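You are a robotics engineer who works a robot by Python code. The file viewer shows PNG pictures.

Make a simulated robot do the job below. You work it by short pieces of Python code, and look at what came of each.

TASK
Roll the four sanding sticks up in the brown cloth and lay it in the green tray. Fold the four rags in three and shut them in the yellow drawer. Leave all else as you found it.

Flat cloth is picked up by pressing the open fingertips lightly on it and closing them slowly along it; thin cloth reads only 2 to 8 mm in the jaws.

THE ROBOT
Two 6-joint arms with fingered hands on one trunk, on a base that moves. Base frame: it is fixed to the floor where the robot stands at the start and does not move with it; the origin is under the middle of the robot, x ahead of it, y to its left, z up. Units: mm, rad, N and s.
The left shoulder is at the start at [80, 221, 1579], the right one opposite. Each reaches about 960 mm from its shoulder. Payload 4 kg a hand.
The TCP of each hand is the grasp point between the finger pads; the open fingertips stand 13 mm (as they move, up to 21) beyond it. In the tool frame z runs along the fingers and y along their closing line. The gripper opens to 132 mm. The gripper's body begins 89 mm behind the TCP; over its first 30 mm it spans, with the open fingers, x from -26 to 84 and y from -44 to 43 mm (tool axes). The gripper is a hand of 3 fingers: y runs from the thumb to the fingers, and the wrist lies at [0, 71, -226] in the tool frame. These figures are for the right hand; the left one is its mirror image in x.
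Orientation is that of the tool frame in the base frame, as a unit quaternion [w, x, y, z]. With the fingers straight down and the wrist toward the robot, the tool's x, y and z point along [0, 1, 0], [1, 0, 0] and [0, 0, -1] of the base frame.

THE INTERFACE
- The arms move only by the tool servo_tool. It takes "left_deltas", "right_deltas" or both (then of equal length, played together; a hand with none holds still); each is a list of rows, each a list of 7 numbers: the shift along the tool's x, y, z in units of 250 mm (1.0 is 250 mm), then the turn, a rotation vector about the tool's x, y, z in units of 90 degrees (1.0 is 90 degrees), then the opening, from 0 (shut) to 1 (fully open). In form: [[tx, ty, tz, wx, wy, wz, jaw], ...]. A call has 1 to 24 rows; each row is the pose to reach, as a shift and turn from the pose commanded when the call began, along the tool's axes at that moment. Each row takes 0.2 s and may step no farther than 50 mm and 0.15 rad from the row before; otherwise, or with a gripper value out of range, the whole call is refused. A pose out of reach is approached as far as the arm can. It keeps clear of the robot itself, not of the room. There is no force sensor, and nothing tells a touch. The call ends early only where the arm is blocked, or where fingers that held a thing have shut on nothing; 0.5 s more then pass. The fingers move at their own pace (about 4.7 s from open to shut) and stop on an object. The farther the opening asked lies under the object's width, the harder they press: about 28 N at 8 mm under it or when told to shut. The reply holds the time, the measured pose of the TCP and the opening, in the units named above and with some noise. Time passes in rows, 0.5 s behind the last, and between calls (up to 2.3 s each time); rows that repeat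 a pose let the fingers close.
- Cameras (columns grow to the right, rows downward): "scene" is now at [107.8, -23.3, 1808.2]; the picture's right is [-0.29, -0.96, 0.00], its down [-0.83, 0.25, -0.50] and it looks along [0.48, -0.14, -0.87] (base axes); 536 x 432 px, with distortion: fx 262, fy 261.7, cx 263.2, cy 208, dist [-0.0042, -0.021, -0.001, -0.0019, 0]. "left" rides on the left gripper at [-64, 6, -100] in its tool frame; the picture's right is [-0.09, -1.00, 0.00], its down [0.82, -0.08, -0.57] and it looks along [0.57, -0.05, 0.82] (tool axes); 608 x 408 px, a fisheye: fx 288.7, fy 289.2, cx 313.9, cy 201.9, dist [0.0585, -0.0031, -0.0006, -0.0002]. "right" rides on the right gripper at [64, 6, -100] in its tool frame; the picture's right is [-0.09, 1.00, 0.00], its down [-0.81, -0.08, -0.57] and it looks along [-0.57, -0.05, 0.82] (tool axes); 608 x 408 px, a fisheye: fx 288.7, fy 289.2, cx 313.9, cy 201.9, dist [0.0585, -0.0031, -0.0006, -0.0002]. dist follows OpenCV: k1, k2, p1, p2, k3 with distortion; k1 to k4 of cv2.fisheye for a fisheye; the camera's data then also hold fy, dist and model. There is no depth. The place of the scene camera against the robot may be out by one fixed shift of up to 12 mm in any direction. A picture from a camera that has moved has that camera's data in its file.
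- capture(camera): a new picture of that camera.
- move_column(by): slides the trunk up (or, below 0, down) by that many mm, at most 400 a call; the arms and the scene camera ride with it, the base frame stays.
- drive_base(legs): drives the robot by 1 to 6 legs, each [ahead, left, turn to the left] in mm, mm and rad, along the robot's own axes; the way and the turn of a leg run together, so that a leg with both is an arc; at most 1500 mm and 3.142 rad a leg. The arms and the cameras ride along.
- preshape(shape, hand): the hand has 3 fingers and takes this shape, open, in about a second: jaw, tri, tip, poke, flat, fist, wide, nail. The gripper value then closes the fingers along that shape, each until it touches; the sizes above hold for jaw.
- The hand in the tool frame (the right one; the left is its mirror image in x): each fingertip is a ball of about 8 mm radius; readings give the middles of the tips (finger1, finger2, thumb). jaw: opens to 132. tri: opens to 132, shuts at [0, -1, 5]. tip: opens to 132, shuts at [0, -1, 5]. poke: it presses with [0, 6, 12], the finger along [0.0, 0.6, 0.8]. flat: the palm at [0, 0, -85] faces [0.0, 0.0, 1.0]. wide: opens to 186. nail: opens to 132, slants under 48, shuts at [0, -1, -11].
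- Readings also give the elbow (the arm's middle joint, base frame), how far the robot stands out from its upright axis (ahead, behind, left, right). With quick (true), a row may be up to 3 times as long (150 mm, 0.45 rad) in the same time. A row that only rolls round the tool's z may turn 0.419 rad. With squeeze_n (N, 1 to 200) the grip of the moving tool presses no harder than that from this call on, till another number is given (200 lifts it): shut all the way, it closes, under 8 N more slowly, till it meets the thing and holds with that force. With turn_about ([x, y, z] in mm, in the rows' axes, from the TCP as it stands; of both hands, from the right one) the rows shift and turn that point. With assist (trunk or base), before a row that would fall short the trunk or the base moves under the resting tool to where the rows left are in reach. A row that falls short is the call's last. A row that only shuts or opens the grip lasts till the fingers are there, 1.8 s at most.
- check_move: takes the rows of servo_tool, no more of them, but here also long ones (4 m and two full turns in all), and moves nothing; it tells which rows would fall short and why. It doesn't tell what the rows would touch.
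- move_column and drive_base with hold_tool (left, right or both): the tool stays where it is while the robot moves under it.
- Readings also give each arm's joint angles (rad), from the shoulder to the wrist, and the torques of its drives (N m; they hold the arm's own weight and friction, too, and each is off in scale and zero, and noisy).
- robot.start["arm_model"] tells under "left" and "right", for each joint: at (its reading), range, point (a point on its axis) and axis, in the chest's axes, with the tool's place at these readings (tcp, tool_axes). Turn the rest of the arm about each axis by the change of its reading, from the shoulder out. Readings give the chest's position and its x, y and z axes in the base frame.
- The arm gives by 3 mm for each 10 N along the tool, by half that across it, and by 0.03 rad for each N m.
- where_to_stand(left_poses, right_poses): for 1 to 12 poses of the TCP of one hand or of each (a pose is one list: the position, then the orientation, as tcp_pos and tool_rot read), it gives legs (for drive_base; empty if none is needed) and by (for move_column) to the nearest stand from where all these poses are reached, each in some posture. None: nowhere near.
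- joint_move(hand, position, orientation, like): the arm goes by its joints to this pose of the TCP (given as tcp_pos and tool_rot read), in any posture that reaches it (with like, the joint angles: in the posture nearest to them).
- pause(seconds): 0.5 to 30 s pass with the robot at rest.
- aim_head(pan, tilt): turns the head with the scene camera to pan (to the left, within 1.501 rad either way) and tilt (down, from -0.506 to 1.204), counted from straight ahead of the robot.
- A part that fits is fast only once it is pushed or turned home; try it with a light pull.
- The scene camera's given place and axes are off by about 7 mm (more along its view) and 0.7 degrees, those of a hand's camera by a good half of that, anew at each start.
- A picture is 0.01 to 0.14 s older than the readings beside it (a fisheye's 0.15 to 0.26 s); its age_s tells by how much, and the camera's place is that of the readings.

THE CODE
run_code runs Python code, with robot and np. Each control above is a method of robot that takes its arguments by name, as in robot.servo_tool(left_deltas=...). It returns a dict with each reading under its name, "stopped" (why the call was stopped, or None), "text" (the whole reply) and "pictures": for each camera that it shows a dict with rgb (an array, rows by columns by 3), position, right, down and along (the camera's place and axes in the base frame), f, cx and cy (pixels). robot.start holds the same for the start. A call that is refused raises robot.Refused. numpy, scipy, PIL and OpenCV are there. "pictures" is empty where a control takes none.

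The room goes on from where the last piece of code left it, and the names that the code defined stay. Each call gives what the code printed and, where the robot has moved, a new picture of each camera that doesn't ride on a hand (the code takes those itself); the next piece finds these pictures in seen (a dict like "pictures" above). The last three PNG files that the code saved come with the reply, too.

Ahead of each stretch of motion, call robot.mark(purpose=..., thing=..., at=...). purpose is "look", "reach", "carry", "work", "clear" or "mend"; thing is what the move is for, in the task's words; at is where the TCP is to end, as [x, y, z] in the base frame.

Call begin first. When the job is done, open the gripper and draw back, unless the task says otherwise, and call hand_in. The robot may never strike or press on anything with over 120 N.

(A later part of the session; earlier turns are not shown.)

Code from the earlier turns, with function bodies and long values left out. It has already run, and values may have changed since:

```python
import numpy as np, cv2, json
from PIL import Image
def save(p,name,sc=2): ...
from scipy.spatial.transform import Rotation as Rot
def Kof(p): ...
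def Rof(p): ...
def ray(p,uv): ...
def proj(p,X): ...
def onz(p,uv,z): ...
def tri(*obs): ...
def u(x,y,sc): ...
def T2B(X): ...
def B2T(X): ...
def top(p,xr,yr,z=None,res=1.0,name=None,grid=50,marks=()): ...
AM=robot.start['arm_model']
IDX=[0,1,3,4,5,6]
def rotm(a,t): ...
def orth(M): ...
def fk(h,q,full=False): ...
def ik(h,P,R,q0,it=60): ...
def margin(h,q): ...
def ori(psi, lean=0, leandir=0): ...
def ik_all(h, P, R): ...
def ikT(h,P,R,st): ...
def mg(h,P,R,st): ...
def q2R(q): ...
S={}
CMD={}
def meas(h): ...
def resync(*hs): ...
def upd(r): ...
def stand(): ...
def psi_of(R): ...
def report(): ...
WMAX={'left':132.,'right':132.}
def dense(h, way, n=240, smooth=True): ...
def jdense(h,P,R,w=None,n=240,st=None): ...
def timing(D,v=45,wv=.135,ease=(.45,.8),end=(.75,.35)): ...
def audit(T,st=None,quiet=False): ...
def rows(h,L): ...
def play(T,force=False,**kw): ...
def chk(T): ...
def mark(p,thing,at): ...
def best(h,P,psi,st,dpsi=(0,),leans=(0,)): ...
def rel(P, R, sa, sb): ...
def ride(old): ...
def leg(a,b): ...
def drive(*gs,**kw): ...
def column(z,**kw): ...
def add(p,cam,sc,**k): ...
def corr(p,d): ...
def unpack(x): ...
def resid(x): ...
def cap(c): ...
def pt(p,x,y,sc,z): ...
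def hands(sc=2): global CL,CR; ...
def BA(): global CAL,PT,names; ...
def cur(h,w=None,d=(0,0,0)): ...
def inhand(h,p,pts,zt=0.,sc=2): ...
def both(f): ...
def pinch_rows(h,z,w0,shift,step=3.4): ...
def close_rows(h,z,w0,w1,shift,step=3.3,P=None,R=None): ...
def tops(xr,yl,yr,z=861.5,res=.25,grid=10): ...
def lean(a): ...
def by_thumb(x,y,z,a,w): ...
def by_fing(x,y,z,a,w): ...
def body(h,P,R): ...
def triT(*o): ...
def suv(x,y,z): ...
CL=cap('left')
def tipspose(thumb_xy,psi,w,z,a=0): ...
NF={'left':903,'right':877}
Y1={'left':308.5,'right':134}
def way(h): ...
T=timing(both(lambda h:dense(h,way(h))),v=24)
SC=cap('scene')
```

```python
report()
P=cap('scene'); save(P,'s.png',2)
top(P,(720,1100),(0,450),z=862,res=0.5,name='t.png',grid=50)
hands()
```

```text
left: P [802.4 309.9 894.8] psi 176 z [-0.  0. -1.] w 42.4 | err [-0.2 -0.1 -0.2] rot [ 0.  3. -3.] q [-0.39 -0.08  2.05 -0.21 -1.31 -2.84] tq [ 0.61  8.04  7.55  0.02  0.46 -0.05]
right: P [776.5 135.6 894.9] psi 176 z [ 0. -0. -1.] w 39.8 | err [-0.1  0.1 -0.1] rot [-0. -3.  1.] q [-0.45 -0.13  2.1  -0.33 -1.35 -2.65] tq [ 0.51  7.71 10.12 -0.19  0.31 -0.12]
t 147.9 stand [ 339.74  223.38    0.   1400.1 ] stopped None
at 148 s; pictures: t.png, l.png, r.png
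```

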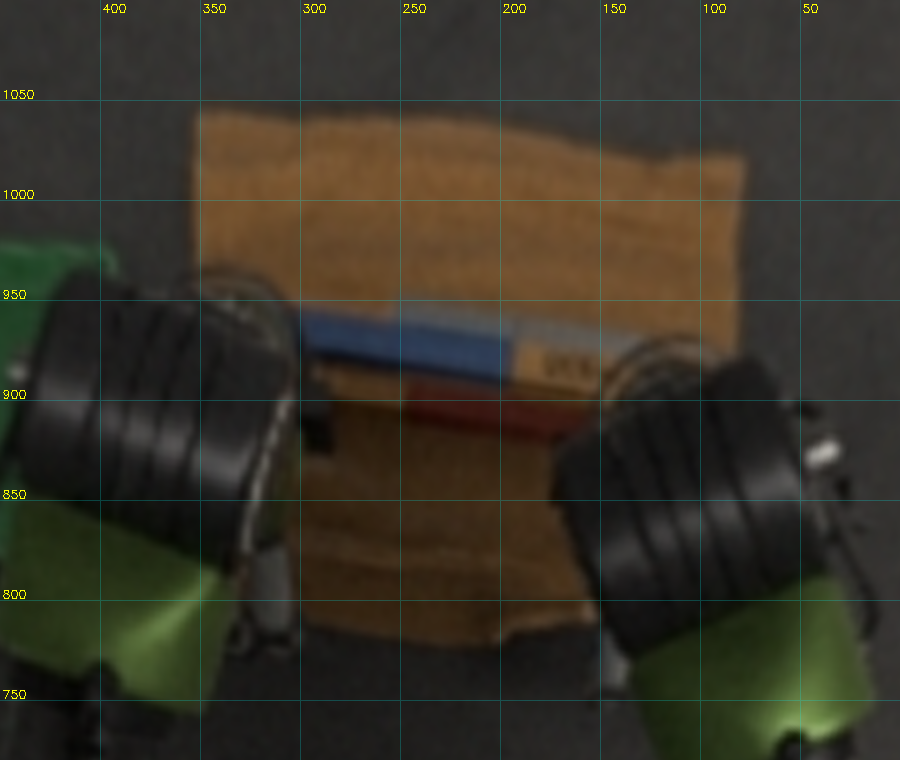

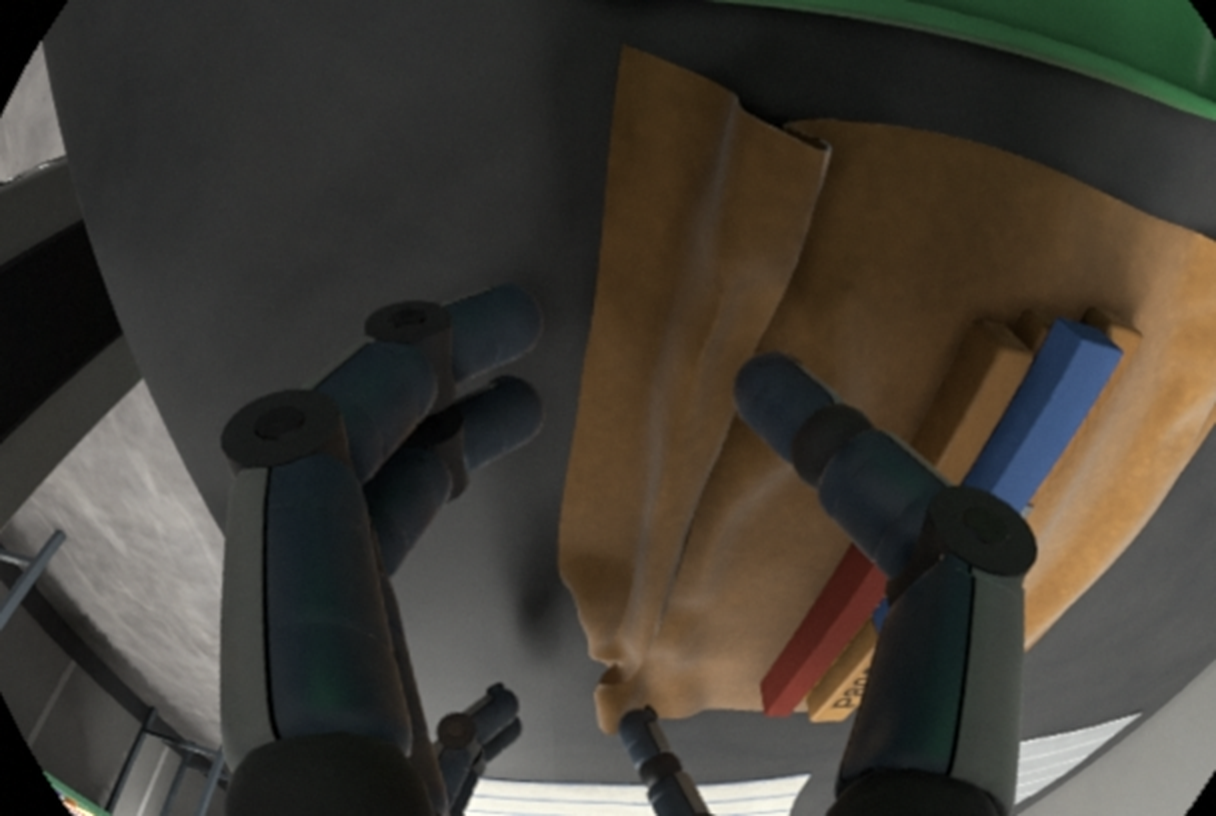

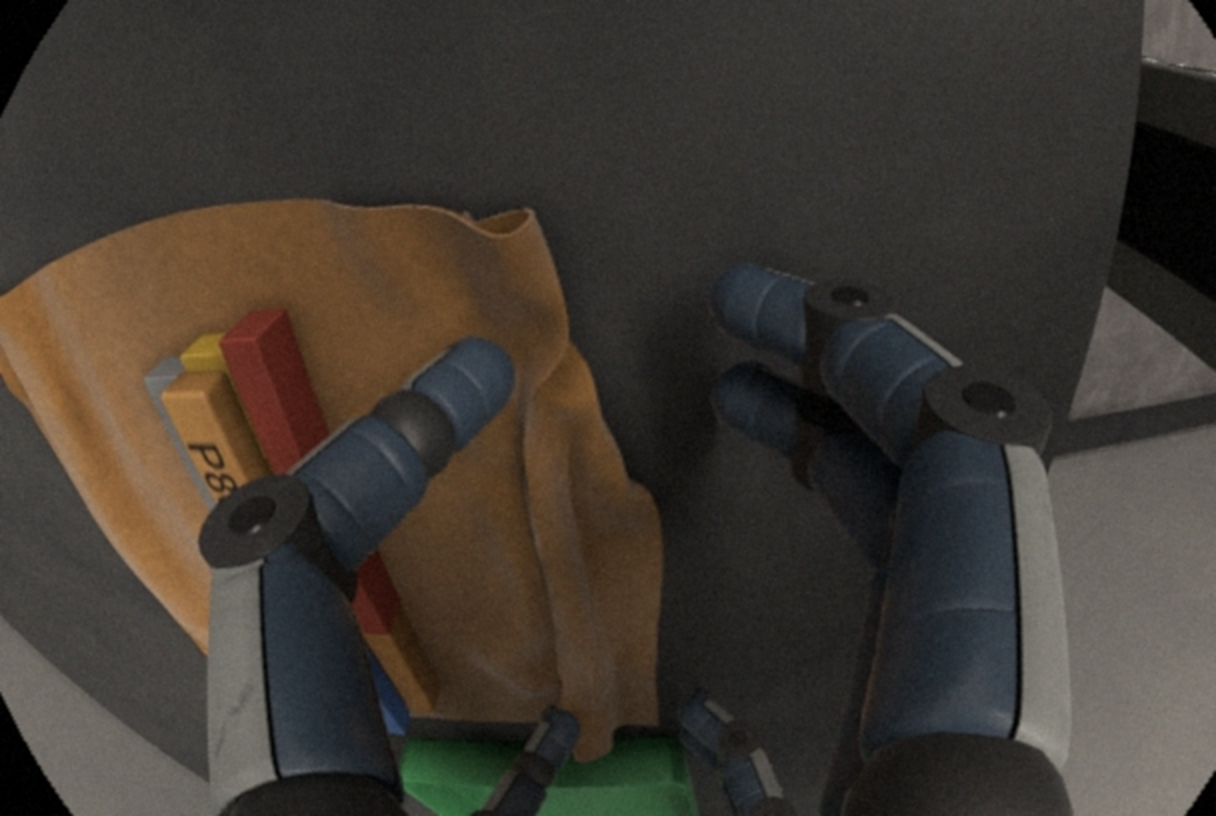

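```python
tops((740,980),(200,440),(40,280),z=862,res=0.4)
```

```text
at 148 s; pictures: t1.png
```

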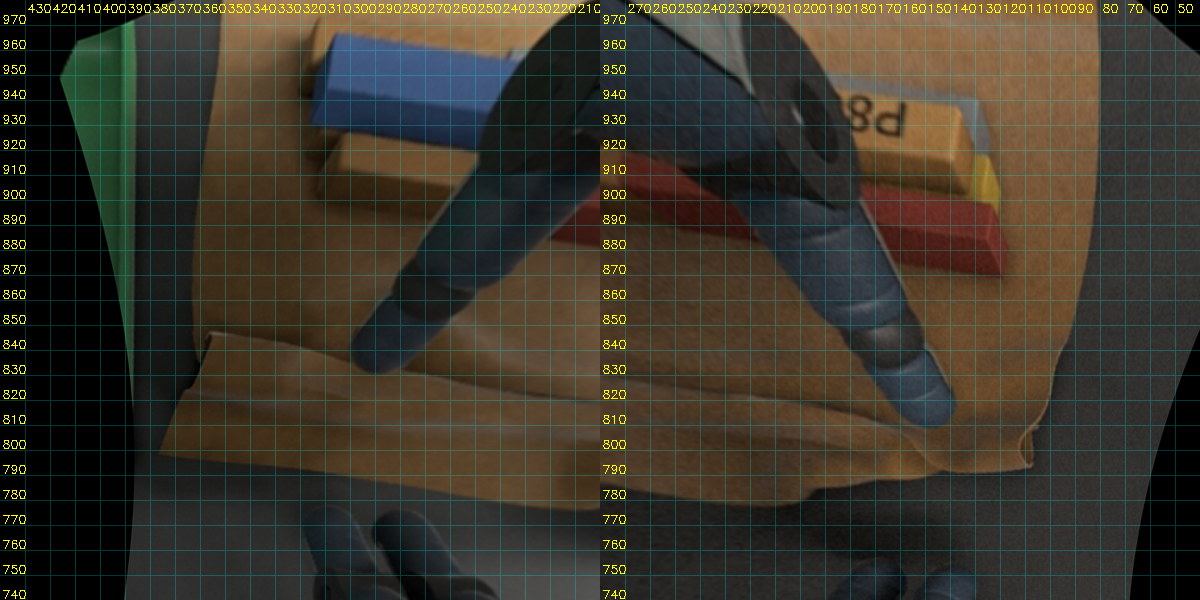

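```python
print(AM['left']['range'], IDX)
for st in [(340,223,0,1400),(340,223,0,1450),(380,223,0,1450),(380,223,0,1500),(420,223,0,1450),(420,223,0,1500)]:
    o=[]
    for x,z in [(1028,871),(990,940),(890,900),(800,871),(880,1010),(1010,876)]:
        o.append((round(mg('left',(x,315,z),ori(87),st),2),round(mg('right',(x-10,132,z),ori(-93),st),2)))
    print(st,o)
a=top(CL,(930,1070),(250,400),z=862,res=.3,grid=10);b=top(CR,(930,1070),(50,200),z=862,res=.3,grid=10);Image.fromarray(np.hstack([a,b])).save('t1.png')
Image.fromarray(cv2.resize(P['rgb'][100:230,180:370],None,fx=6,fy=6,interpolation=cv2.INTER_CUBIC)).save('s.png')
print(proj(P,T2B(np.array([[1030,220,862.]]))))
```

```text
[[-1.8675, 1.8675], [-1.15192, 2.16421], [0.0, 0.0], [0.03491, 2.56563], [-2.86234, 2.86234], [-2.00713, 2.00713], [-3.00197, 3.00197]] [0, 1, 3, 4, 5, 6]
(340, 223, 0, 1400) [(np.float64(0.36), np.float64(0.49)), (np.float64(0.26), np.float64(0.3)), (np.float64(0.23), np.float64(0.29)), (np.float64(0.26), np.float64(0.32)), (np.float64(0.01), np.float64(0.06)), (np.float64(0.43), np.float64(0.47))]
(340, 223, 0, 1450) [(np.float64(0.08), np.float64(0.28)), (np.float64(0.36), np.float64(0.4)), (np.float64(0.34), np.float64(0.39)), (np.float64(0.37), np.float64(0.44)), (np.float64(0.11), np.float64(0.16)), (np.float64(0.31), np.float64(0.45))]
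(380, 223, 0, 1450) [(np.float64(0.46), np.float64(0.56)), (np.float64(0.31), np.float64(0.35)), (np.float64(0.32), np.float64(0.38)), (np.float64(0.37), np.float64(0.44)), (np.float64(0.08), np.float64(0.13)), (np.float64(0.48), np.float64(0.52))]
(380, 223, 0, 1500) [(np.float64(0.18), np.float64(0.34)), (np.float64(0.42), np.float64(0.46)), (np.float64(0.43), np.float64(0.49)), (np.float64(0.49), np.float64(0.56)), (np.float64(0.19), np.float64(0.24)), (np.float64(0.37), np.float64(0.49))]
(420, 223, 0, 1450) [(np.float64(0.46), np.float64(0.5)), (np.float64(0.27), np.float64(0.32)), (np.float64(0.31), np.float64(0.37)), (np.float64(0.39), np.float64(0.47)), (np.float64(0.07), np.float64(0.12)), (np.float64(0.43), np.float64(0.48))]
(420, 223, 0, 1500) [(np.float64(0.5), np.float64(0.6)), (np.float64(0.38), np.float64(0.43)), (np.float64(0.42), np.float64(0.48)), (np.float64(0.5), np.float64(0.58)), (np.float64(0.17), np.float64(0.24)), (np.float64(0.55), np.float64(0.59))]
[[233.58 142.45]]
at 148 s; pictures: t1.png, s.png
```

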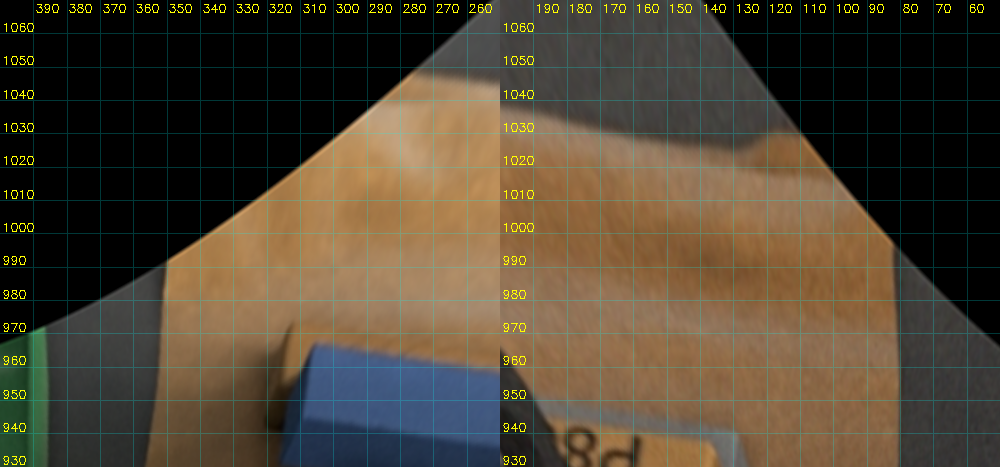

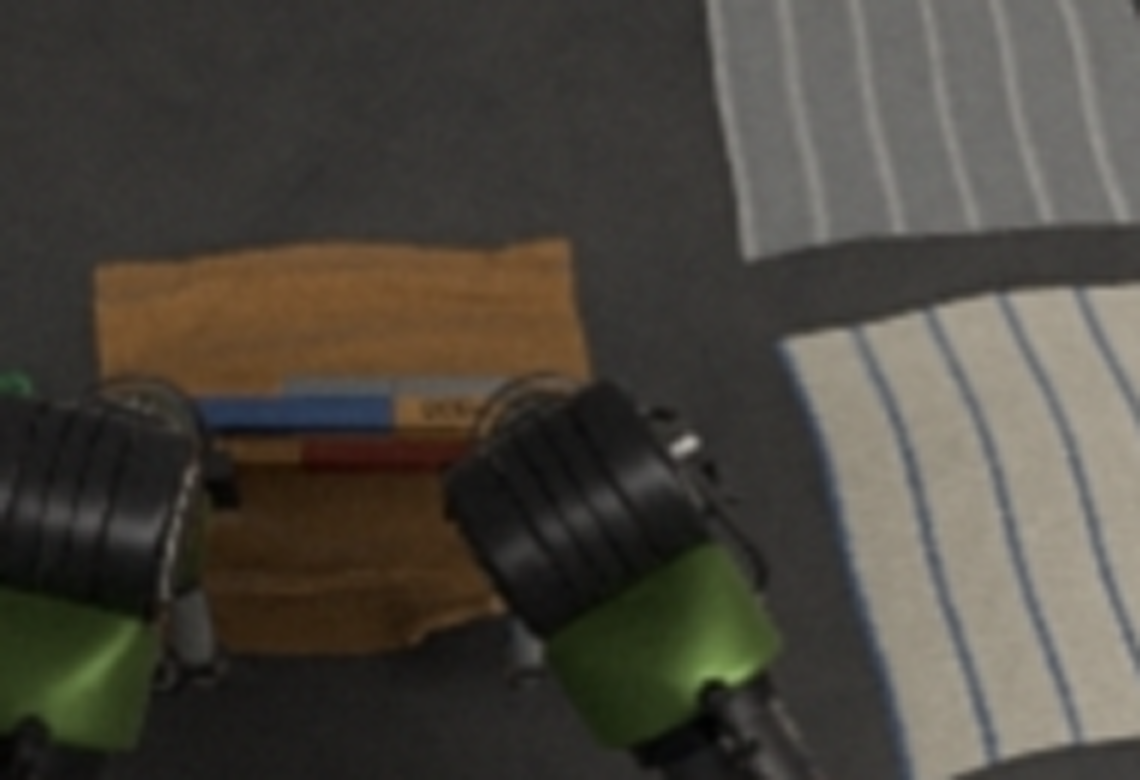

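```python
G={'left':np.array([918.3,276.5,876.5]),'right':np.array([898.7,151.0,876.5])}
R=ori(171.1)
mark('reach','sanding sticks',G['right'])
def way(h):
    P0=CMD[h][0];g=G[h]
    return dense(h,[(P0*.65+g*.35+[0,0,0]*np.ones(3)+[0,0,911-(P0[2]*.65+g[2]*.35)],None,62),([g[0]-8,g[1],909],R,76),([g[0],g[1],892],R,76),(g,R,72)])
T=timing(both(way),v=35,end=(.5,.25));audit(T)
for h in T:
    print(h,[(np.round(p[0]).tolist(),round(p[2])) for p in T[h]])
```

```text
left 7 rows; margin 0.06 at 4 [-0.35  0.23  1.68 -0.13 -1.23 -2.95] max joint step 0.10 elbow min 1.63
right 7 rows; margin 0.30 at 1 [-0.41 -0.03  2.04 -0.31 -1.38 -2.7 ] max joint step 0.10 elbow min 1.69
left [([814.0, 307.0, 902.0], 46), ([836.0, 300.0, 910.0], 58), ([865.0, 291.0, 911.0], 66), ([893.0, 280.0, 910.0], 72), ([917.0, 276.0, 899.0], 76), ([918.0, 276.0, 884.0], 74), ([918.0, 276.0, 876.0], 72)]
right [([789.0, 137.0, 902.0], 46), ([811.0, 140.0, 910.0], 58), ([842.0, 144.0, 911.0], 66), ([872.0, 149.0, 910.0], 71), ([897.0, 151.0, 899.0], 76), ([899.0, 151.0, 884.0], 74), ([899.0, 151.0, 876.0], 72)]
at 148 s; pictures: none, as the robot has not moved
```

```python
play(T);report();hands()
for h in('left','right'):
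    print(h,[k for k in S if h in k and 'tip' in k])
tops((860,1060),(220,400),(50,230),z=868,res=.3)
```

```text
left: P [918.  276.  876.8] psi 171 z [ 0.  0. -1.] w 71.2 | err [-0.3 -0.5  0.3] rot [ 0.  0. -3.] q [-0.35  0.21  1.65 -0.14 -1.17 -2.94] tq [ 0.78 13.87  7.57  0.09  0.48 -0.06]
right: P [898.8 150.7 876.5] psi 171 z [-0. -0. -1.] w 72.8 | err [ 0.1 -0.3  0. ] rot [-3.  0.  3.] q [-0.37  0.17  1.71 -0.35 -1.26 -2.62] tq [-0.15 13.29  9.78 -0.33  0.44  0.02]
t 149.8 stand [ 341.15  223.3     0.   1400.1 ] stopped None
left ['left_fingertips']
right ['right_fingertips']
at 150 s; pictures: scene, l.png, r.png, t1.png
```

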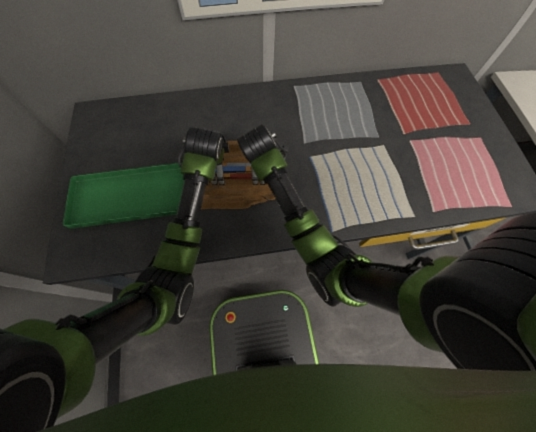

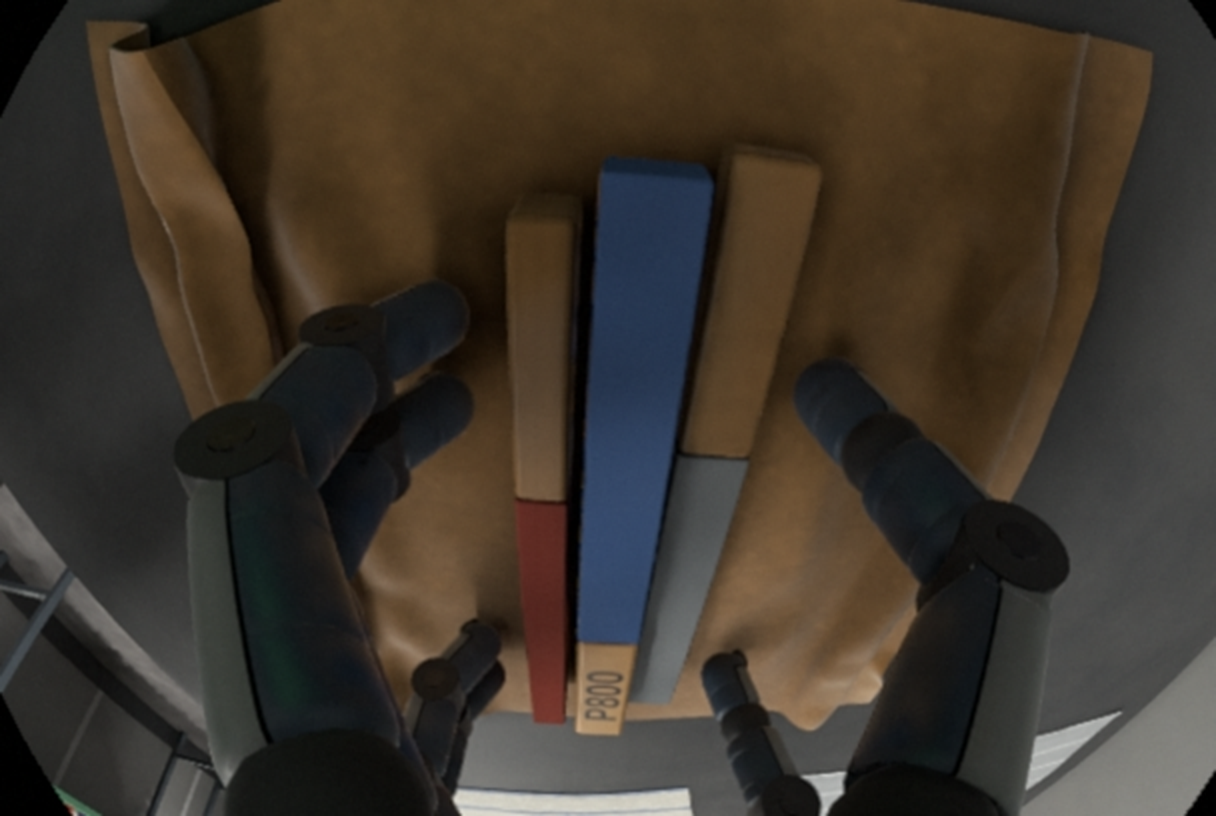

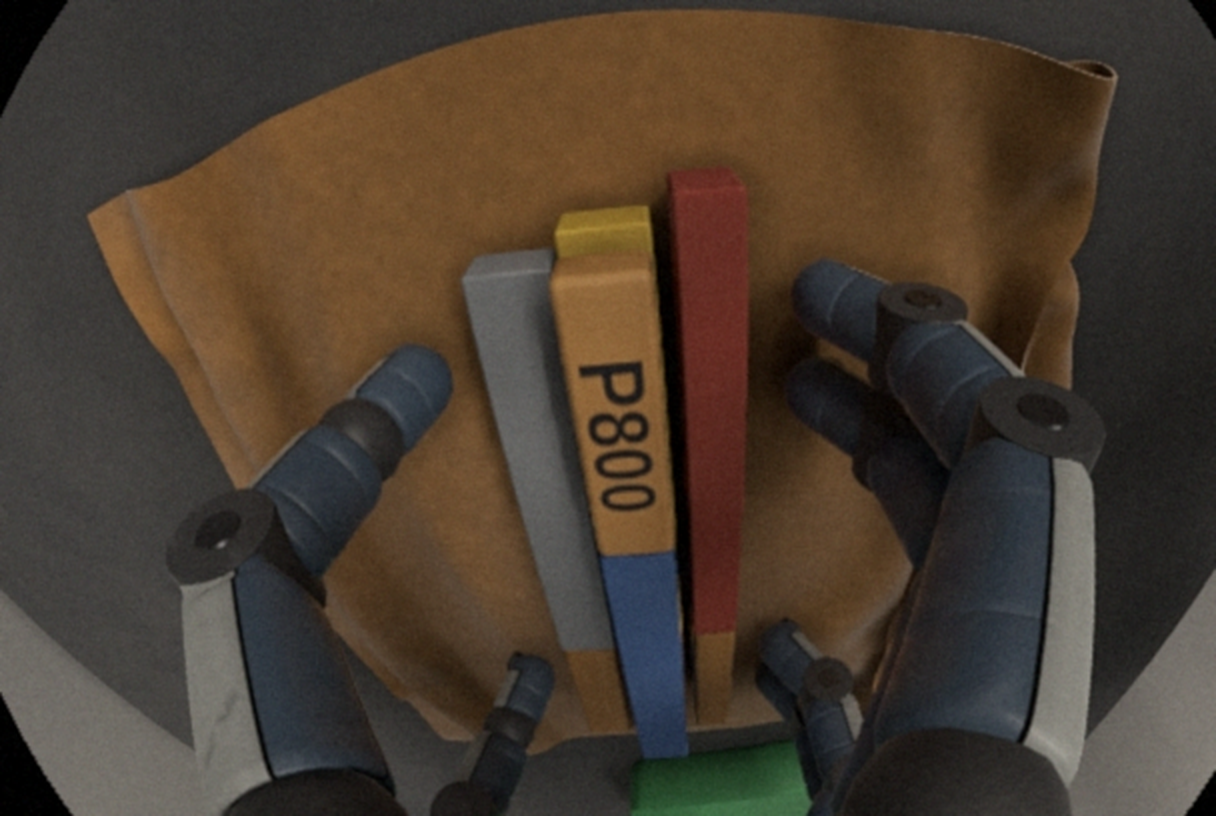

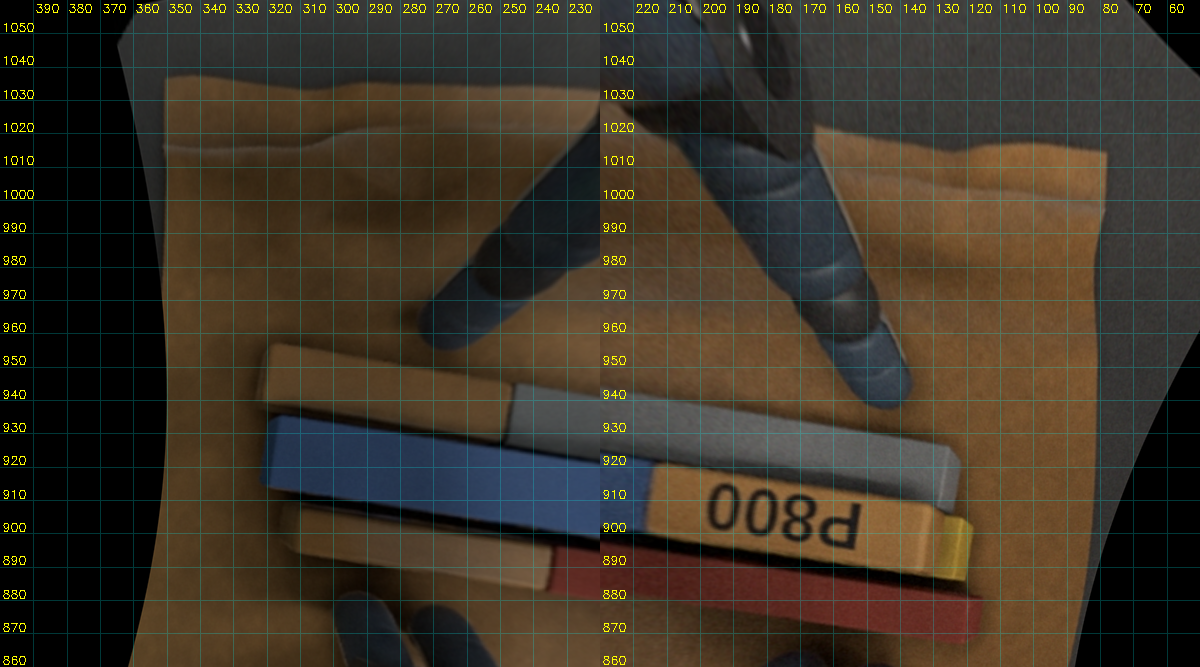

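```python
mark('work','sanding sticks',(918.5,154,877))
T=both(lambda h:[cur(h,w,(d,0,0)) for w,d in[(60,1.5),(52,2.5),(46,2.5),(43,2.5)]])
play(T,squeeze_n=6);report()
wl,wr=S['left_opening'] if 'left_opening' in S else None,None
print([k for k in S])
```

```text
left: P [920.1 275.8 877.2] psi 171 z [ 0. -0. -1.] w 48.1 | err [-0.7 -0.7  0.7] rot [-0. -3. -3.] q [-0.35  0.22  1.64 -0.14 -1.17 -2.94] tq [ 0.26 13.57  7.62  0.06  0.5   0.  ]
right: P [900.9 150.6 876.6] psi 171 z [ 0. -0. -1.] w 48.6 | err [-0.3 -0.4  0.1] rot [-2. -1.  3.] q [-0.37  0.17  1.7  -0.35 -1.26 -2.62] tq [-0.04 13.97  9.96 -0.35  0.43 -0.03]
t 156.1 stand [ 341.17  223.4     0.   1400.1 ] stopped None
['stopped', 'text', 'time', 'left_tcp_pos', 'left_tool_rot', 'left_grip_width', 'left_shape', 'left_fingertips', 'left_joint angles', 'left_joint torques', 'left_elbow', 'right_tcp_pos', 'right_tool_rot', 'right_grip_width', 'right_shape', 'right_fingertips', 'right_joint angles', 'right_joint torques', 'right_elbow', 'trunk travel left (down, up)', 'robot x, y, heading', 'stands out', 'chest position', 'chest axes', 'head pan, tilt', 'arm_model', 'taken', "left joints allow a turn about the tool's z of", "right joints allow a turn about the tool's z of"]
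at 156 s; pictures: scene
```

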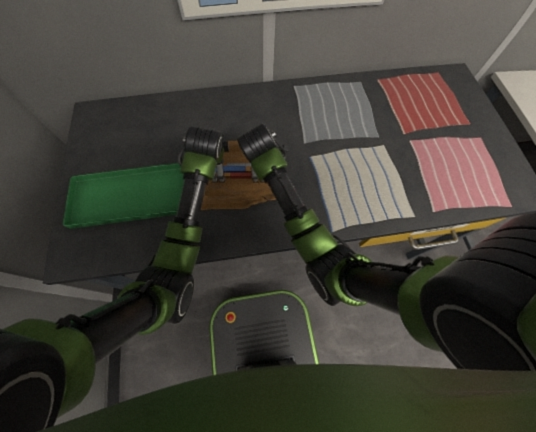

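```python
G={'left':np.array([929.5,280.3,876.5]),'right':np.array([918.5,153.7,876.5])};R=ori(175)
T=timing(both(lambda h:dense(h,[((CMD[h][0]+G[h])/2+[0,0,2],None,None,1),(G[h],R,None,2)])),v=6,ease=(.5,),end=(.5,))
for h in T:
    T[h]+=[(G[h],R,52),(G[h]+[0,0,2],R,58),(G[h]+[0,0,10],R,63),(G[h]+[0,0,30],R,66)]
play(T);report();hands()
tops((860,1060),(220,400),(50,230),z=868,res=.3)
PG={'left':(np.array([1026,318,897.]),ori(85)),'right':(np.array([1005,113,897.]),ori(-95))}
def clear(D):
    n=len(D['left'][0]);o=[]
    for i in range(0,n,20):
        a=body('left',D['left'][0][i],D['left'][1][i]);b=body('right',D['right'][0][i],D['right'][1][i])
        d=np.linalg.norm(a[:,None]-b[None],axis=2);k=np.unravel_index(d.argmin(),d.shape)
        print(i,np.round(D['left'][0][i]),np.round(D['right'][0][i]),np.round(D['left'][1][i][:,2],2),round(d.min()),k,round(d[6,6]))
D=both(lambda h:jdense(h,*PG[h],36));clear(D)
```

```text
left: P [928.9 279.9 907.1] psi 175 z [-0.  0. -1.] w 64.7 | err [-0.6 -0.4  0.6] rot [0. 3. 0.] q [-0.35  0.26  1.68 -0.17 -1.26 -2.89] tq [ 0.2  14.35  7.68 -0.01  0.47 -0.05]
right: P [918.6 153.6 906.8] psi 175 z [-0. -0. -1.] w 65.3 | err [ 0.1 -0.1  0.3] rot [-2.  3.  3.] q [-0.35  0.23  1.71 -0.29 -1.31 -2.72] tq [ 0.29 15.48  9.94 -0.19  0.36 -0.12]
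t 158.5 stand [ 341.26  223.38    0.   1400.1 ] stopped None
0 [930. 280. 906.] [918. 154. 906.] [-0.  0. -1.] 127 (np.int64(6), np.int64(6)) 127
20 [932. 240. 905.] [927. 194. 906.] [-0.06 -0.28 -0.96] 28 (np.int64(0), np.int64(0)) 138
40 [946. 206. 914.] [945. 226. 916.] [-0.04 -0.53 -0.84] 6 (np.int64(1), np.int64(1)) 151
60 [970. 182. 930.] [972. 247. 932.] [ 0.07 -0.71 -0.7 ] 29 (np.int64(3), np.int64(1)) 165
80 [1002.  172.  946.] [1004.  252.  948.] [ 0.23 -0.8  -0.56] 8 (np.int64(5), np.int64(2)) 181
100 [1037.  176.  957.] [1037.  243.  960.] [ 0.42 -0.79 -0.46] 17 (np.int64(4), np.int64(4)) 198
120 [1070.  193.  960.] [1066.  222.  963.] [ 0.59 -0.69 -0.42] 8 (np.int64(2), np.int64(2)) 216
140 [1094.  218.  954.] [1086.  194.  957.] [ 0.71 -0.53 -0.47] 9 (np.int64(4), np.int64(4)) 235
160 [1106.  248.  941.] [1093.  164.  943.] [ 0.75 -0.35 -0.57] 19 (np.int64(4), np.int64(4)) 256
180 [1104.  276.  923.] [1086.  137.  925.] [ 0.68 -0.18 -0.71] 60 (np.int64(4), np.int64(4)) 278
200 [1087.  299.  907.] [1066.  119.  908.] [ 0.52 -0.05 -0.86] 92 (np.int64(3), np.int64(3)) 300
220 [1059.  313.  897.] [1037.  111.  897.] [ 0.27  0.01 -0.96] 95 (np.int64(3), np.int64(3)) 324
at 159 s; pictures: scene, l.png, r.png, t1.png
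```

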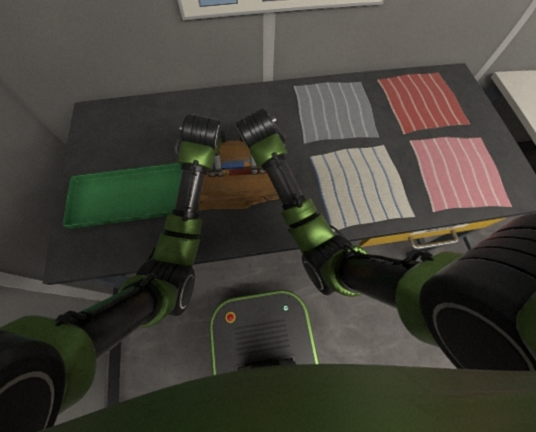

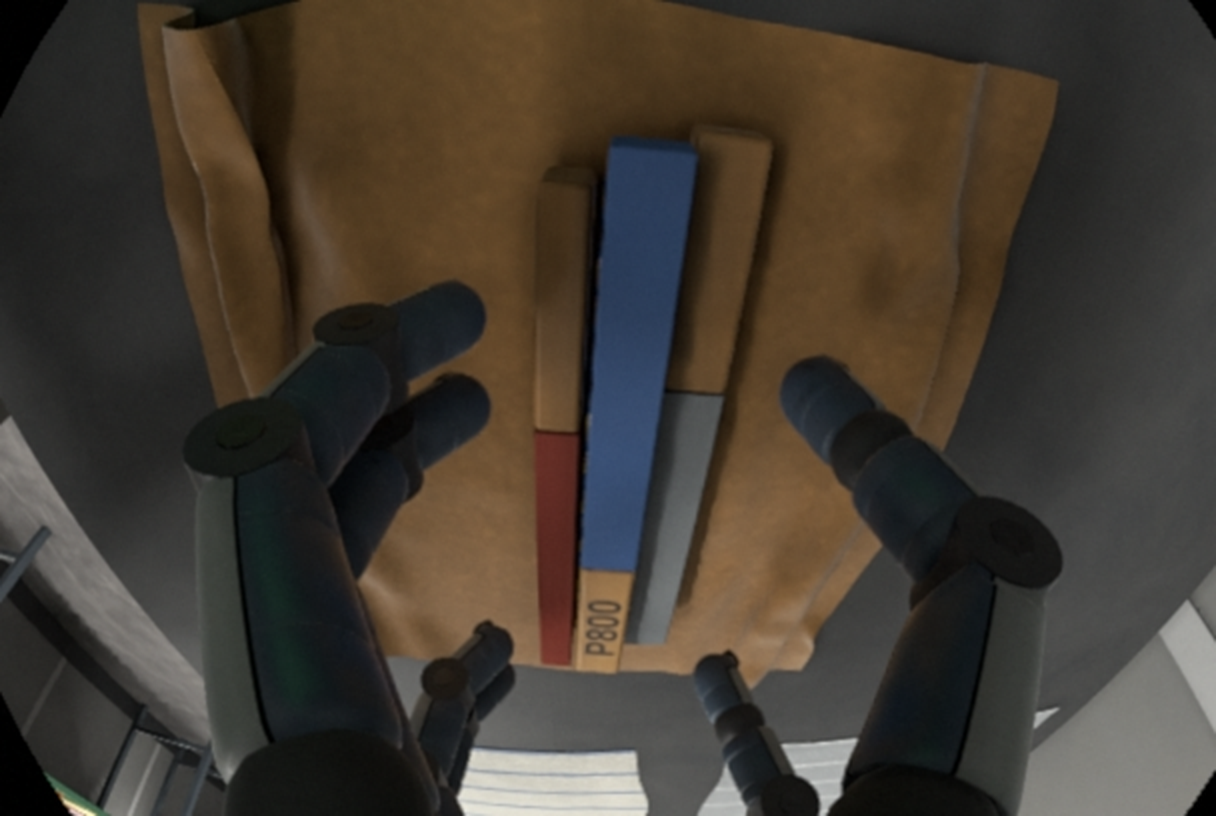

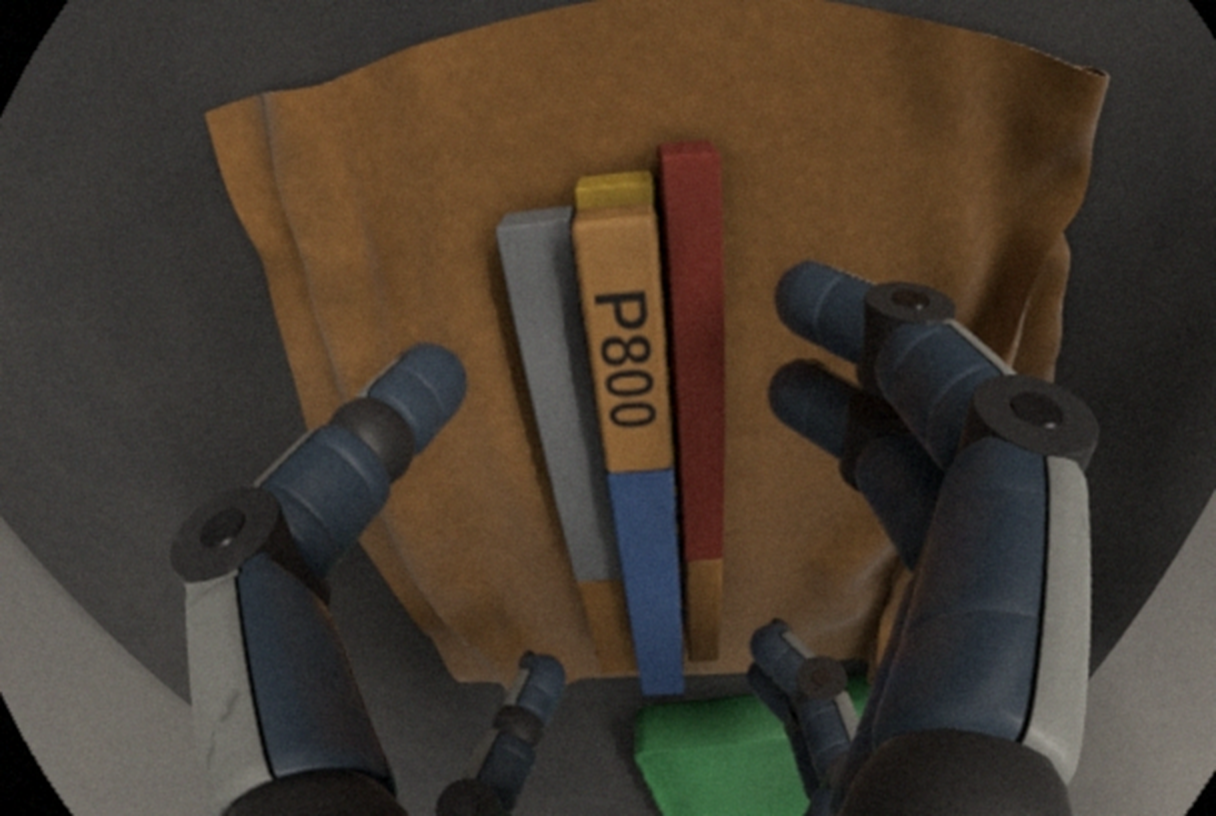

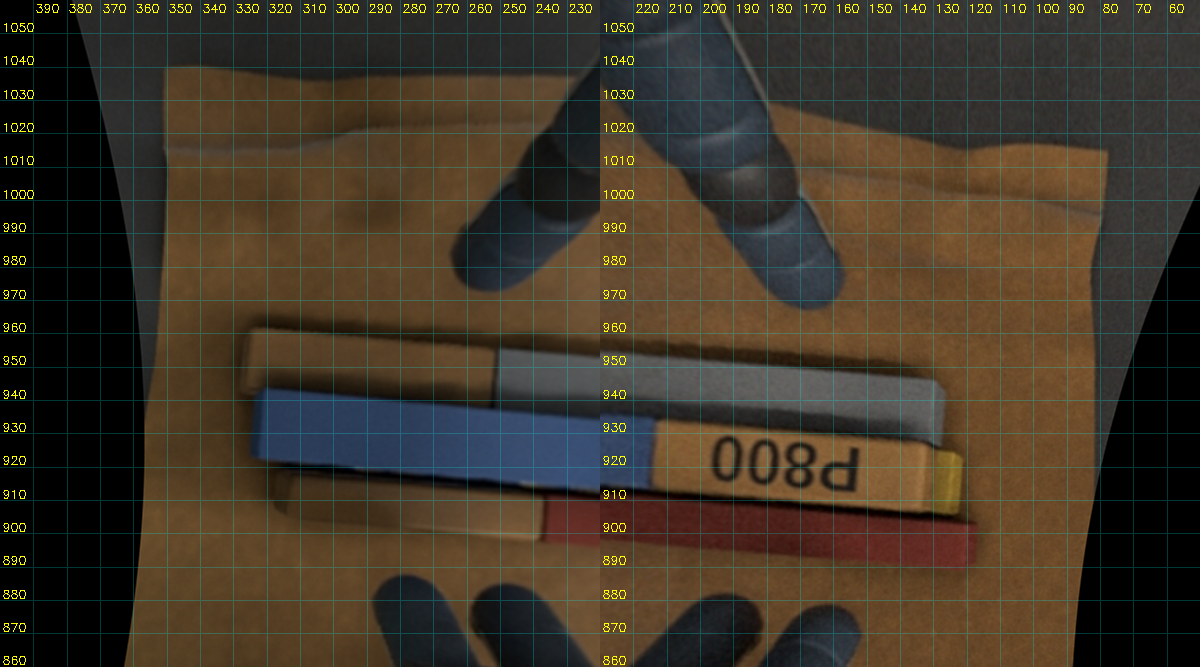

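```python
st=stand()
def rollpath(h,P1,psi0,psi1,w1,n=240,up=15,out=0,lmax=0):
    P0,R0,w0=CMD[h];s=np.linspace(0,1,n);sg=1 if h=='left' else -1
    wr=np.array([0,71,-226.]);W0=P0+R0@wr;W1=P1+ori(psi1)@wr
    e=1-(1-s)**1.6
    Ps=[];Rs=[]
    for x,ee in zip(s,e):
        R=ori(psi0+(psi1-psi0)*x,lmax*np.sin(np.pi*x)**1.5,0);W=W0+(W1-W0)*np.array([x,ee,x])+np.sin(np.pi*x)*np.array([0,sg*out,up])
        Ps.append(W-R@wr);Rs.append(R)
    return np.array(Ps),np.array(Rs),np.linspace(w0,w1,n)
for lm in (0,10,20):
    D={'left':rollpath('left',PG['left'][0],175,445,36,lmax=lm),'right':rollpath('right',PG['right'][0],175,-95,36,lmax=lm)}
    print(lm,[[round(float(mg(h,D[h][0][i],D[h][1][i],st)),2) for i in range(0,240,20)] for h in D])
clear(D)
print(S["left joints allow a turn about the tool's z of"],S["right joints allow a turn about the tool's z of"])
```

```text
0 [[0.12, 0.45, 0.51, 0.32, 0.1, -0.13, -0.33, -0.48, -0.5, -0.37, -0.15, 0.12], [0.28, 0.58, 0.41, 0.2, -0.02, -0.25, -0.44, -0.56, -0.52, -0.36, -0.12, 0.15]]
10 [[0.12, 0.46, 0.57, 0.4, 0.21, 0.0, -0.18, -0.32, -0.36, -0.28, -0.1, 0.13], [0.28, 0.6, 0.46, 0.28, 0.08, -0.12, -0.29, -0.4, -0.39, -0.27, -0.07, 0.17]]
20 [[0.12, 0.46, 0.62, 0.48, 0.31, 0.14, -0.03, -0.16, -0.22, -0.18, -0.05, 0.15], [0.28, 0.61, 0.51, 0.36, 0.19, 0.02, -0.13, -0.23, -0.25, -0.18, -0.02, 0.19]]
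0 [930. 280. 906.] [918. 154. 906.] [ 0.  0. -1.] 127 (np.int64(2), np.int64(2)) 127
20 [951. 321. 913.] [934. 112. 913.] [ 0.05  0.   -1.  ] 156 (np.int64(6), np.int64(6)) 156
40 [970. 358. 921.] [946.  75. 920.] [ 0.12  0.   -0.99] 183 (np.int64(6), np.int64(6)) 183
60 [981. 387. 926.] [953.  49. 924.] [ 0.21  0.   -0.98] 209 (np.int64(6), np.int64(6)) 209
80 [985. 406. 927.] [955.  33. 923.] [ 0.28  0.   -0.96] 233 (np.int64(6), np.int64(6)) 233
100 [984. 413. 922.] [953.  29. 919.] [ 0.33  0.   -0.95] 255 (np.int64(6), np.int64(6)) 255
120 [980. 409. 915.] [949.  36. 912.] [ 0.34  0.   -0.94] 266 (np.int64(4), np.int64(4)) 275
140 [974. 396. 907.] [945.  50. 906.] [ 0.32  0.   -0.95] 212 (np.int64(4), np.int64(4)) 294
160 [969. 377. 902.] [943.  69. 902.] [ 0.28  0.   -0.96] 169 (np.int64(4), np.int64(4)) 310
180 [969. 355. 901.] [946.  89. 902.] [ 0.2   0.   -0.98] 144 (np.int64(4), np.int64(4)) 324
200 [978. 337. 901.] [957. 104. 902.] [ 0.12  0.   -0.99] 145 (np.int64(4), np.int64(4)) 336
220 [996. 323. 900.] [976. 112. 901.] [ 0.04  0.   -1.  ] 110 (np.int64(3), np.int64(3)) 344
[0.0, -0.698] [0.698, -0.175]
at 159 s; pictures: none, as the robot has not moved
```

```python
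def rollpath(h,P1,psi0,psi1,w1,n=240,up=15,out=0,lmax=0,pk=1.2,dx=0):
    P0,R0,w0=CMD[h];s=np.linspace(0,1,n);sg=1 if h=='left' else -1
    wr=np.array([0,71,-226.]);W0=P0+R0@wr;W1=P1+ori(psi1)@wr
    e=1-(1-s)**1.6
    Ps=[];Rs=[]
    for x,ee in zip(s,e):
        R=ori(psi0+(psi1-psi0)*x,lmax*np.sin(np.pi*x**pk)**1.3 if 0<x<1 else 0,0);W=W0+(W1-W0)*np.array([x,ee,x])+np.sin(np.pi*x)*np.array([dx,sg*out,up])
        Ps.append(W-R@wr);Rs.append(R)
    return np.array(Ps),np.array(Rs),np.linspace(w0,w1,n)
for lm,up,dx in ((40,10,0),(45,5,-20),(48,0,-30)):
    D={'left':rollpath('left',PG['left'][0],175,445,36,lmax=lm,up=up,dx=dx,pk=1.3),'right':rollpath('right',PG['right'][0],175,-95,36,lmax=lm,up=up,dx=dx,pk=1.3)}
    print(lm,[[round(float(mg(h,D[h][0][i],D[h][1][i],st)),2) for i in range(0,240,20)] for h in D])
clear(D)
T=timing(D,v=60,wv=.26,ease=(.4,.75),end=(.7,.4,.2));audit(T)
```

```text
40 [[0.12, 0.46, 0.64, 0.55, 0.43, 0.33, 0.25, 0.2, 0.17, 0.15, 0.16, 0.24], [0.28, 0.61, 0.54, 0.43, 0.31, 0.22, 0.16, 0.14, 0.13, 0.14, 0.18, 0.27]]
45 [[0.12, 0.47, 0.65, 0.56, 0.46, 0.37, 0.3, 0.26, 0.23, 0.19, 0.19, 0.25], [0.28, 0.62, 0.54, 0.44, 0.34, 0.27, 0.23, 0.21, 0.2, 0.19, 0.21, 0.28]]
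48 [[0.12, 0.47, 0.66, 0.58, 0.48, 0.4, 0.35, 0.31, 0.27, 0.23, 0.21, 0.26], [0.28, 0.62, 0.55, 0.46, 0.37, 0.3, 0.27, 0.26, 0.25, 0.23, 0.23, 0.29]]
0 [930. 280. 906.] [918. 154. 906.] [ 0.  0. -1.] 127 (np.int64(2), np.int64(2)) 127
20 [946. 321. 910.] [928. 112. 910.] [ 0.06  0.   -1.  ] 156 (np.int64(6), np.int64(6)) 156
40 [966. 358. 918.] [943.  75. 916.] [ 0.18  0.   -0.98] 183 (np.int64(6), np.int64(6)) 183
60 [987. 387. 928.] [959.  49. 924.] [ 0.33  0.   -0.94] 209 (np.int64(6), np.int64(6)) 209
80 [1007.  406.  935.] [978.  33. 929.] [ 0.49  0.   -0.87] 233 (np.int64(6), np.int64(6)) 233
100 [1027.  413.  939.] [997.  29. 931.] [ 0.63  0.   -0.78] 255 (np.int64(6), np.int64(6)) 255
120 [1044.  409.  936.] [1016.   36.  930.] [ 0.71  0.   -0.7 ] 266 (np.int64(4), np.int64(4)) 275
140 [1057.  396.  929.] [1030.   50.  925.] [ 0.74  0.   -0.67] 212 (np.int64(4), np.int64(4)) 294
160 [1060.  377.  917.] [1034.   69.  917.] [ 0.71  0.   -0.7 ] 169 (np.int64(4), np.int64(4)) 310
180 [1052.  355.  905.] [1028.   89.  908.] [ 0.61  0.   -0.8 ] 145 (np.int64(4), np.int64(4)) 324
200 [1036.  337.  897.] [1014.  104.  901.] [ 0.42  0.   -0.91] 145 (np.int64(4), np.int64(4)) 336
220 [1022.  323.  896.] [1002.  112.  898.] [ 0.19  0.   -0.98] 110 (np.int64(3), np.int64(3)) 344
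left 23 rows; margin 0.20 at 0 [-0.34  0.27  1.66 -0.23 -1.26 -2.8 ] max joint step 0.23 elbow min 0.92
right 23 rows; margin 0.23 at 16 [-0.09  0.44  1.37  0.46 -1.78  0.81] max joint step 0.23 elbow min 1.14
at 159 s; pictures: none, as the robot has not moved
```

```python
PG={'left':(np.array([1026,318,900.]),ori(85)),'right':(np.array([1004,113,900.]),ori(-95))}
D={'left':rollpath('left',PG['left'][0],175,445,36,lmax=45,up=18,dx=-20,pk=1.3),'right':rollpath('right',PG['right'][0],175,-95,36,lmax=45,up=18,dx=-20,pk=1.3)}
T=timing(D,v=60,wv=.26,ease=(.4,.75),end=(.7,.4,.2));audit(T);chk(T)
for h in T: print(h,min(body(h,p[0],p[1])[:,2].min() for p in T[h]))
```

```text
left 22 rows; margin 0.16 at 15 [-0.11  0.55  1.24  0.34 -1.85  0.62] max joint step 0.24 elbow min 0.93
right 22 rows; margin 0.16 at 14 [-0.1   0.43  1.44  0.29 -1.85  0.54] max joint step 0.24 elbow min 1.15
left hand would fall short: row 14, 15, 16, 17, 18, 19, 20, 21, 22 (row 14: joint 6 at its end (1 is at the shoulder); short by 7.0 mm and 3.142 rad; another posture of the arm reaches the last pose; with assist the robot looks for a place from which the rows are in reach)
right hand would fall short: row 14, 15, 16, 17, 18, 19, 20, 21, 22 (row 14: joint 6 at its end (1 is at the shoulder); short by 6.0 mm and 2.967 rad; another posture of the arm reaches the last pose; with assist the robot looks for a place from which the rows are in reach)
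left fingertips at the last pose, as now bent (base frame): [[951.0, 554.0, 895.0], [927.0, 552.0, 895.0], [948.0, 472.0, 896.0]]
right fingertips at the last pose, as now bent (base frame): [[979.0, 268.0, 896.0], [955.0, 265.0, 895.0], [958.0, 349.0, 896.0]]
left 893.6320636766719
right 895.0
at 159 s; pictures: scene
```

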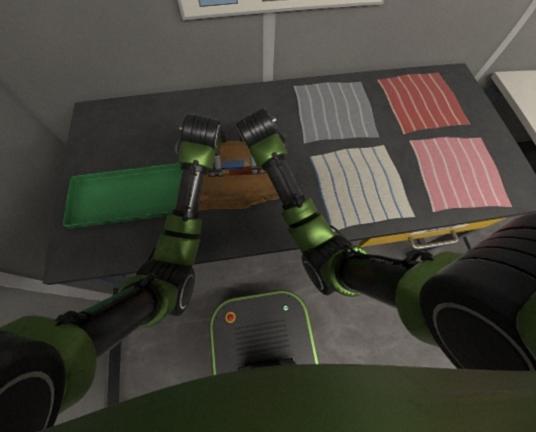

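```python
def rows(h,L):
    P0,R0,_=CMD[h];out=[];prev=np.zeros(3)
    for P,R,w in L:
        rv=Rot.from_matrix(R0.T@R).as_rotvec();n=np.linalg.norm(rv)
        if n>1:
            alt=rv-2*np.pi*rv/n
            if np.linalg.norm(alt-prev)<np.linalg.norm(rv-prev): rv=alt
        prev=rv;out.append(list(map(float,np.r_[R0.T@(P-P0)/250,rv/(np.pi/2),np.clip(w/WMAX[h],0,1)])))
    return out
chk(T)
r_=np.array(rows('left',T['left']));print(np.round(np.linalg.norm(np.diff(r_[:,3:6],axis=0),axis=1)*np.pi/2,2))
```

```text
every row is in reach
left fingertips at the last pose, as now bent (base frame): [[951.0, 554.0, 895.0], [927.0, 552.0, 895.0], [948.0, 472.0, 896.0]]
right fingertips at the last pose, as now bent (base frame): [[979.0, 268.0, 896.0], [955.0, 265.0, 895.0], [958.0, 349.0, 896.0]]
[0.19 0.26 0.26 0.26 0.26 0.26 0.26 0.26 0.27 0.27 0.27 0.28 0.29 0.3  0.31 0.33 0.35 0.38 0.28 0.15 0.07]
at 159 s; pictures: scene
```

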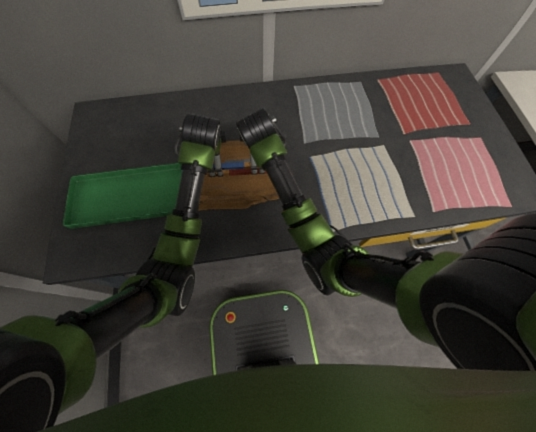

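```python
mark('reach','brown cloth',PG['right'][0])
play(T,quick=True,squeeze_n=25);report();hands()
tops((900,1070),(240,390),(50,200),z=862,res=.25)
```

```text
left: P [1025.9  317.3  900.1] psi 85 z [ 0. -0. -1.] w 36.4 | err [-0.1 -0.7  0.1] rot [-0. -2. -0.] q [-0.09  0.69  0.97  0.7  -1.63  1.63] tq [ 0.9  21.21  6.83  0.69  0.18 -0.03]
right: P [1004.2  112.7  899.8] psi -95 z [-0.01  0.   -1.  ] w 37.4 | err [ 0.2 -0.3 -0.2] rot [ 5.  5. -2.] q [-0.07  0.57  1.17  0.69 -1.61  1.8 ] tq [ 0.64 20.59  9.63  0.69  0.24 -0.1 ]
t 163.5 stand [ 342.77  223.28    0.   1400.1 ] stopped None
at 164 s; pictures: scene, l.png, r.png, t1.png
```

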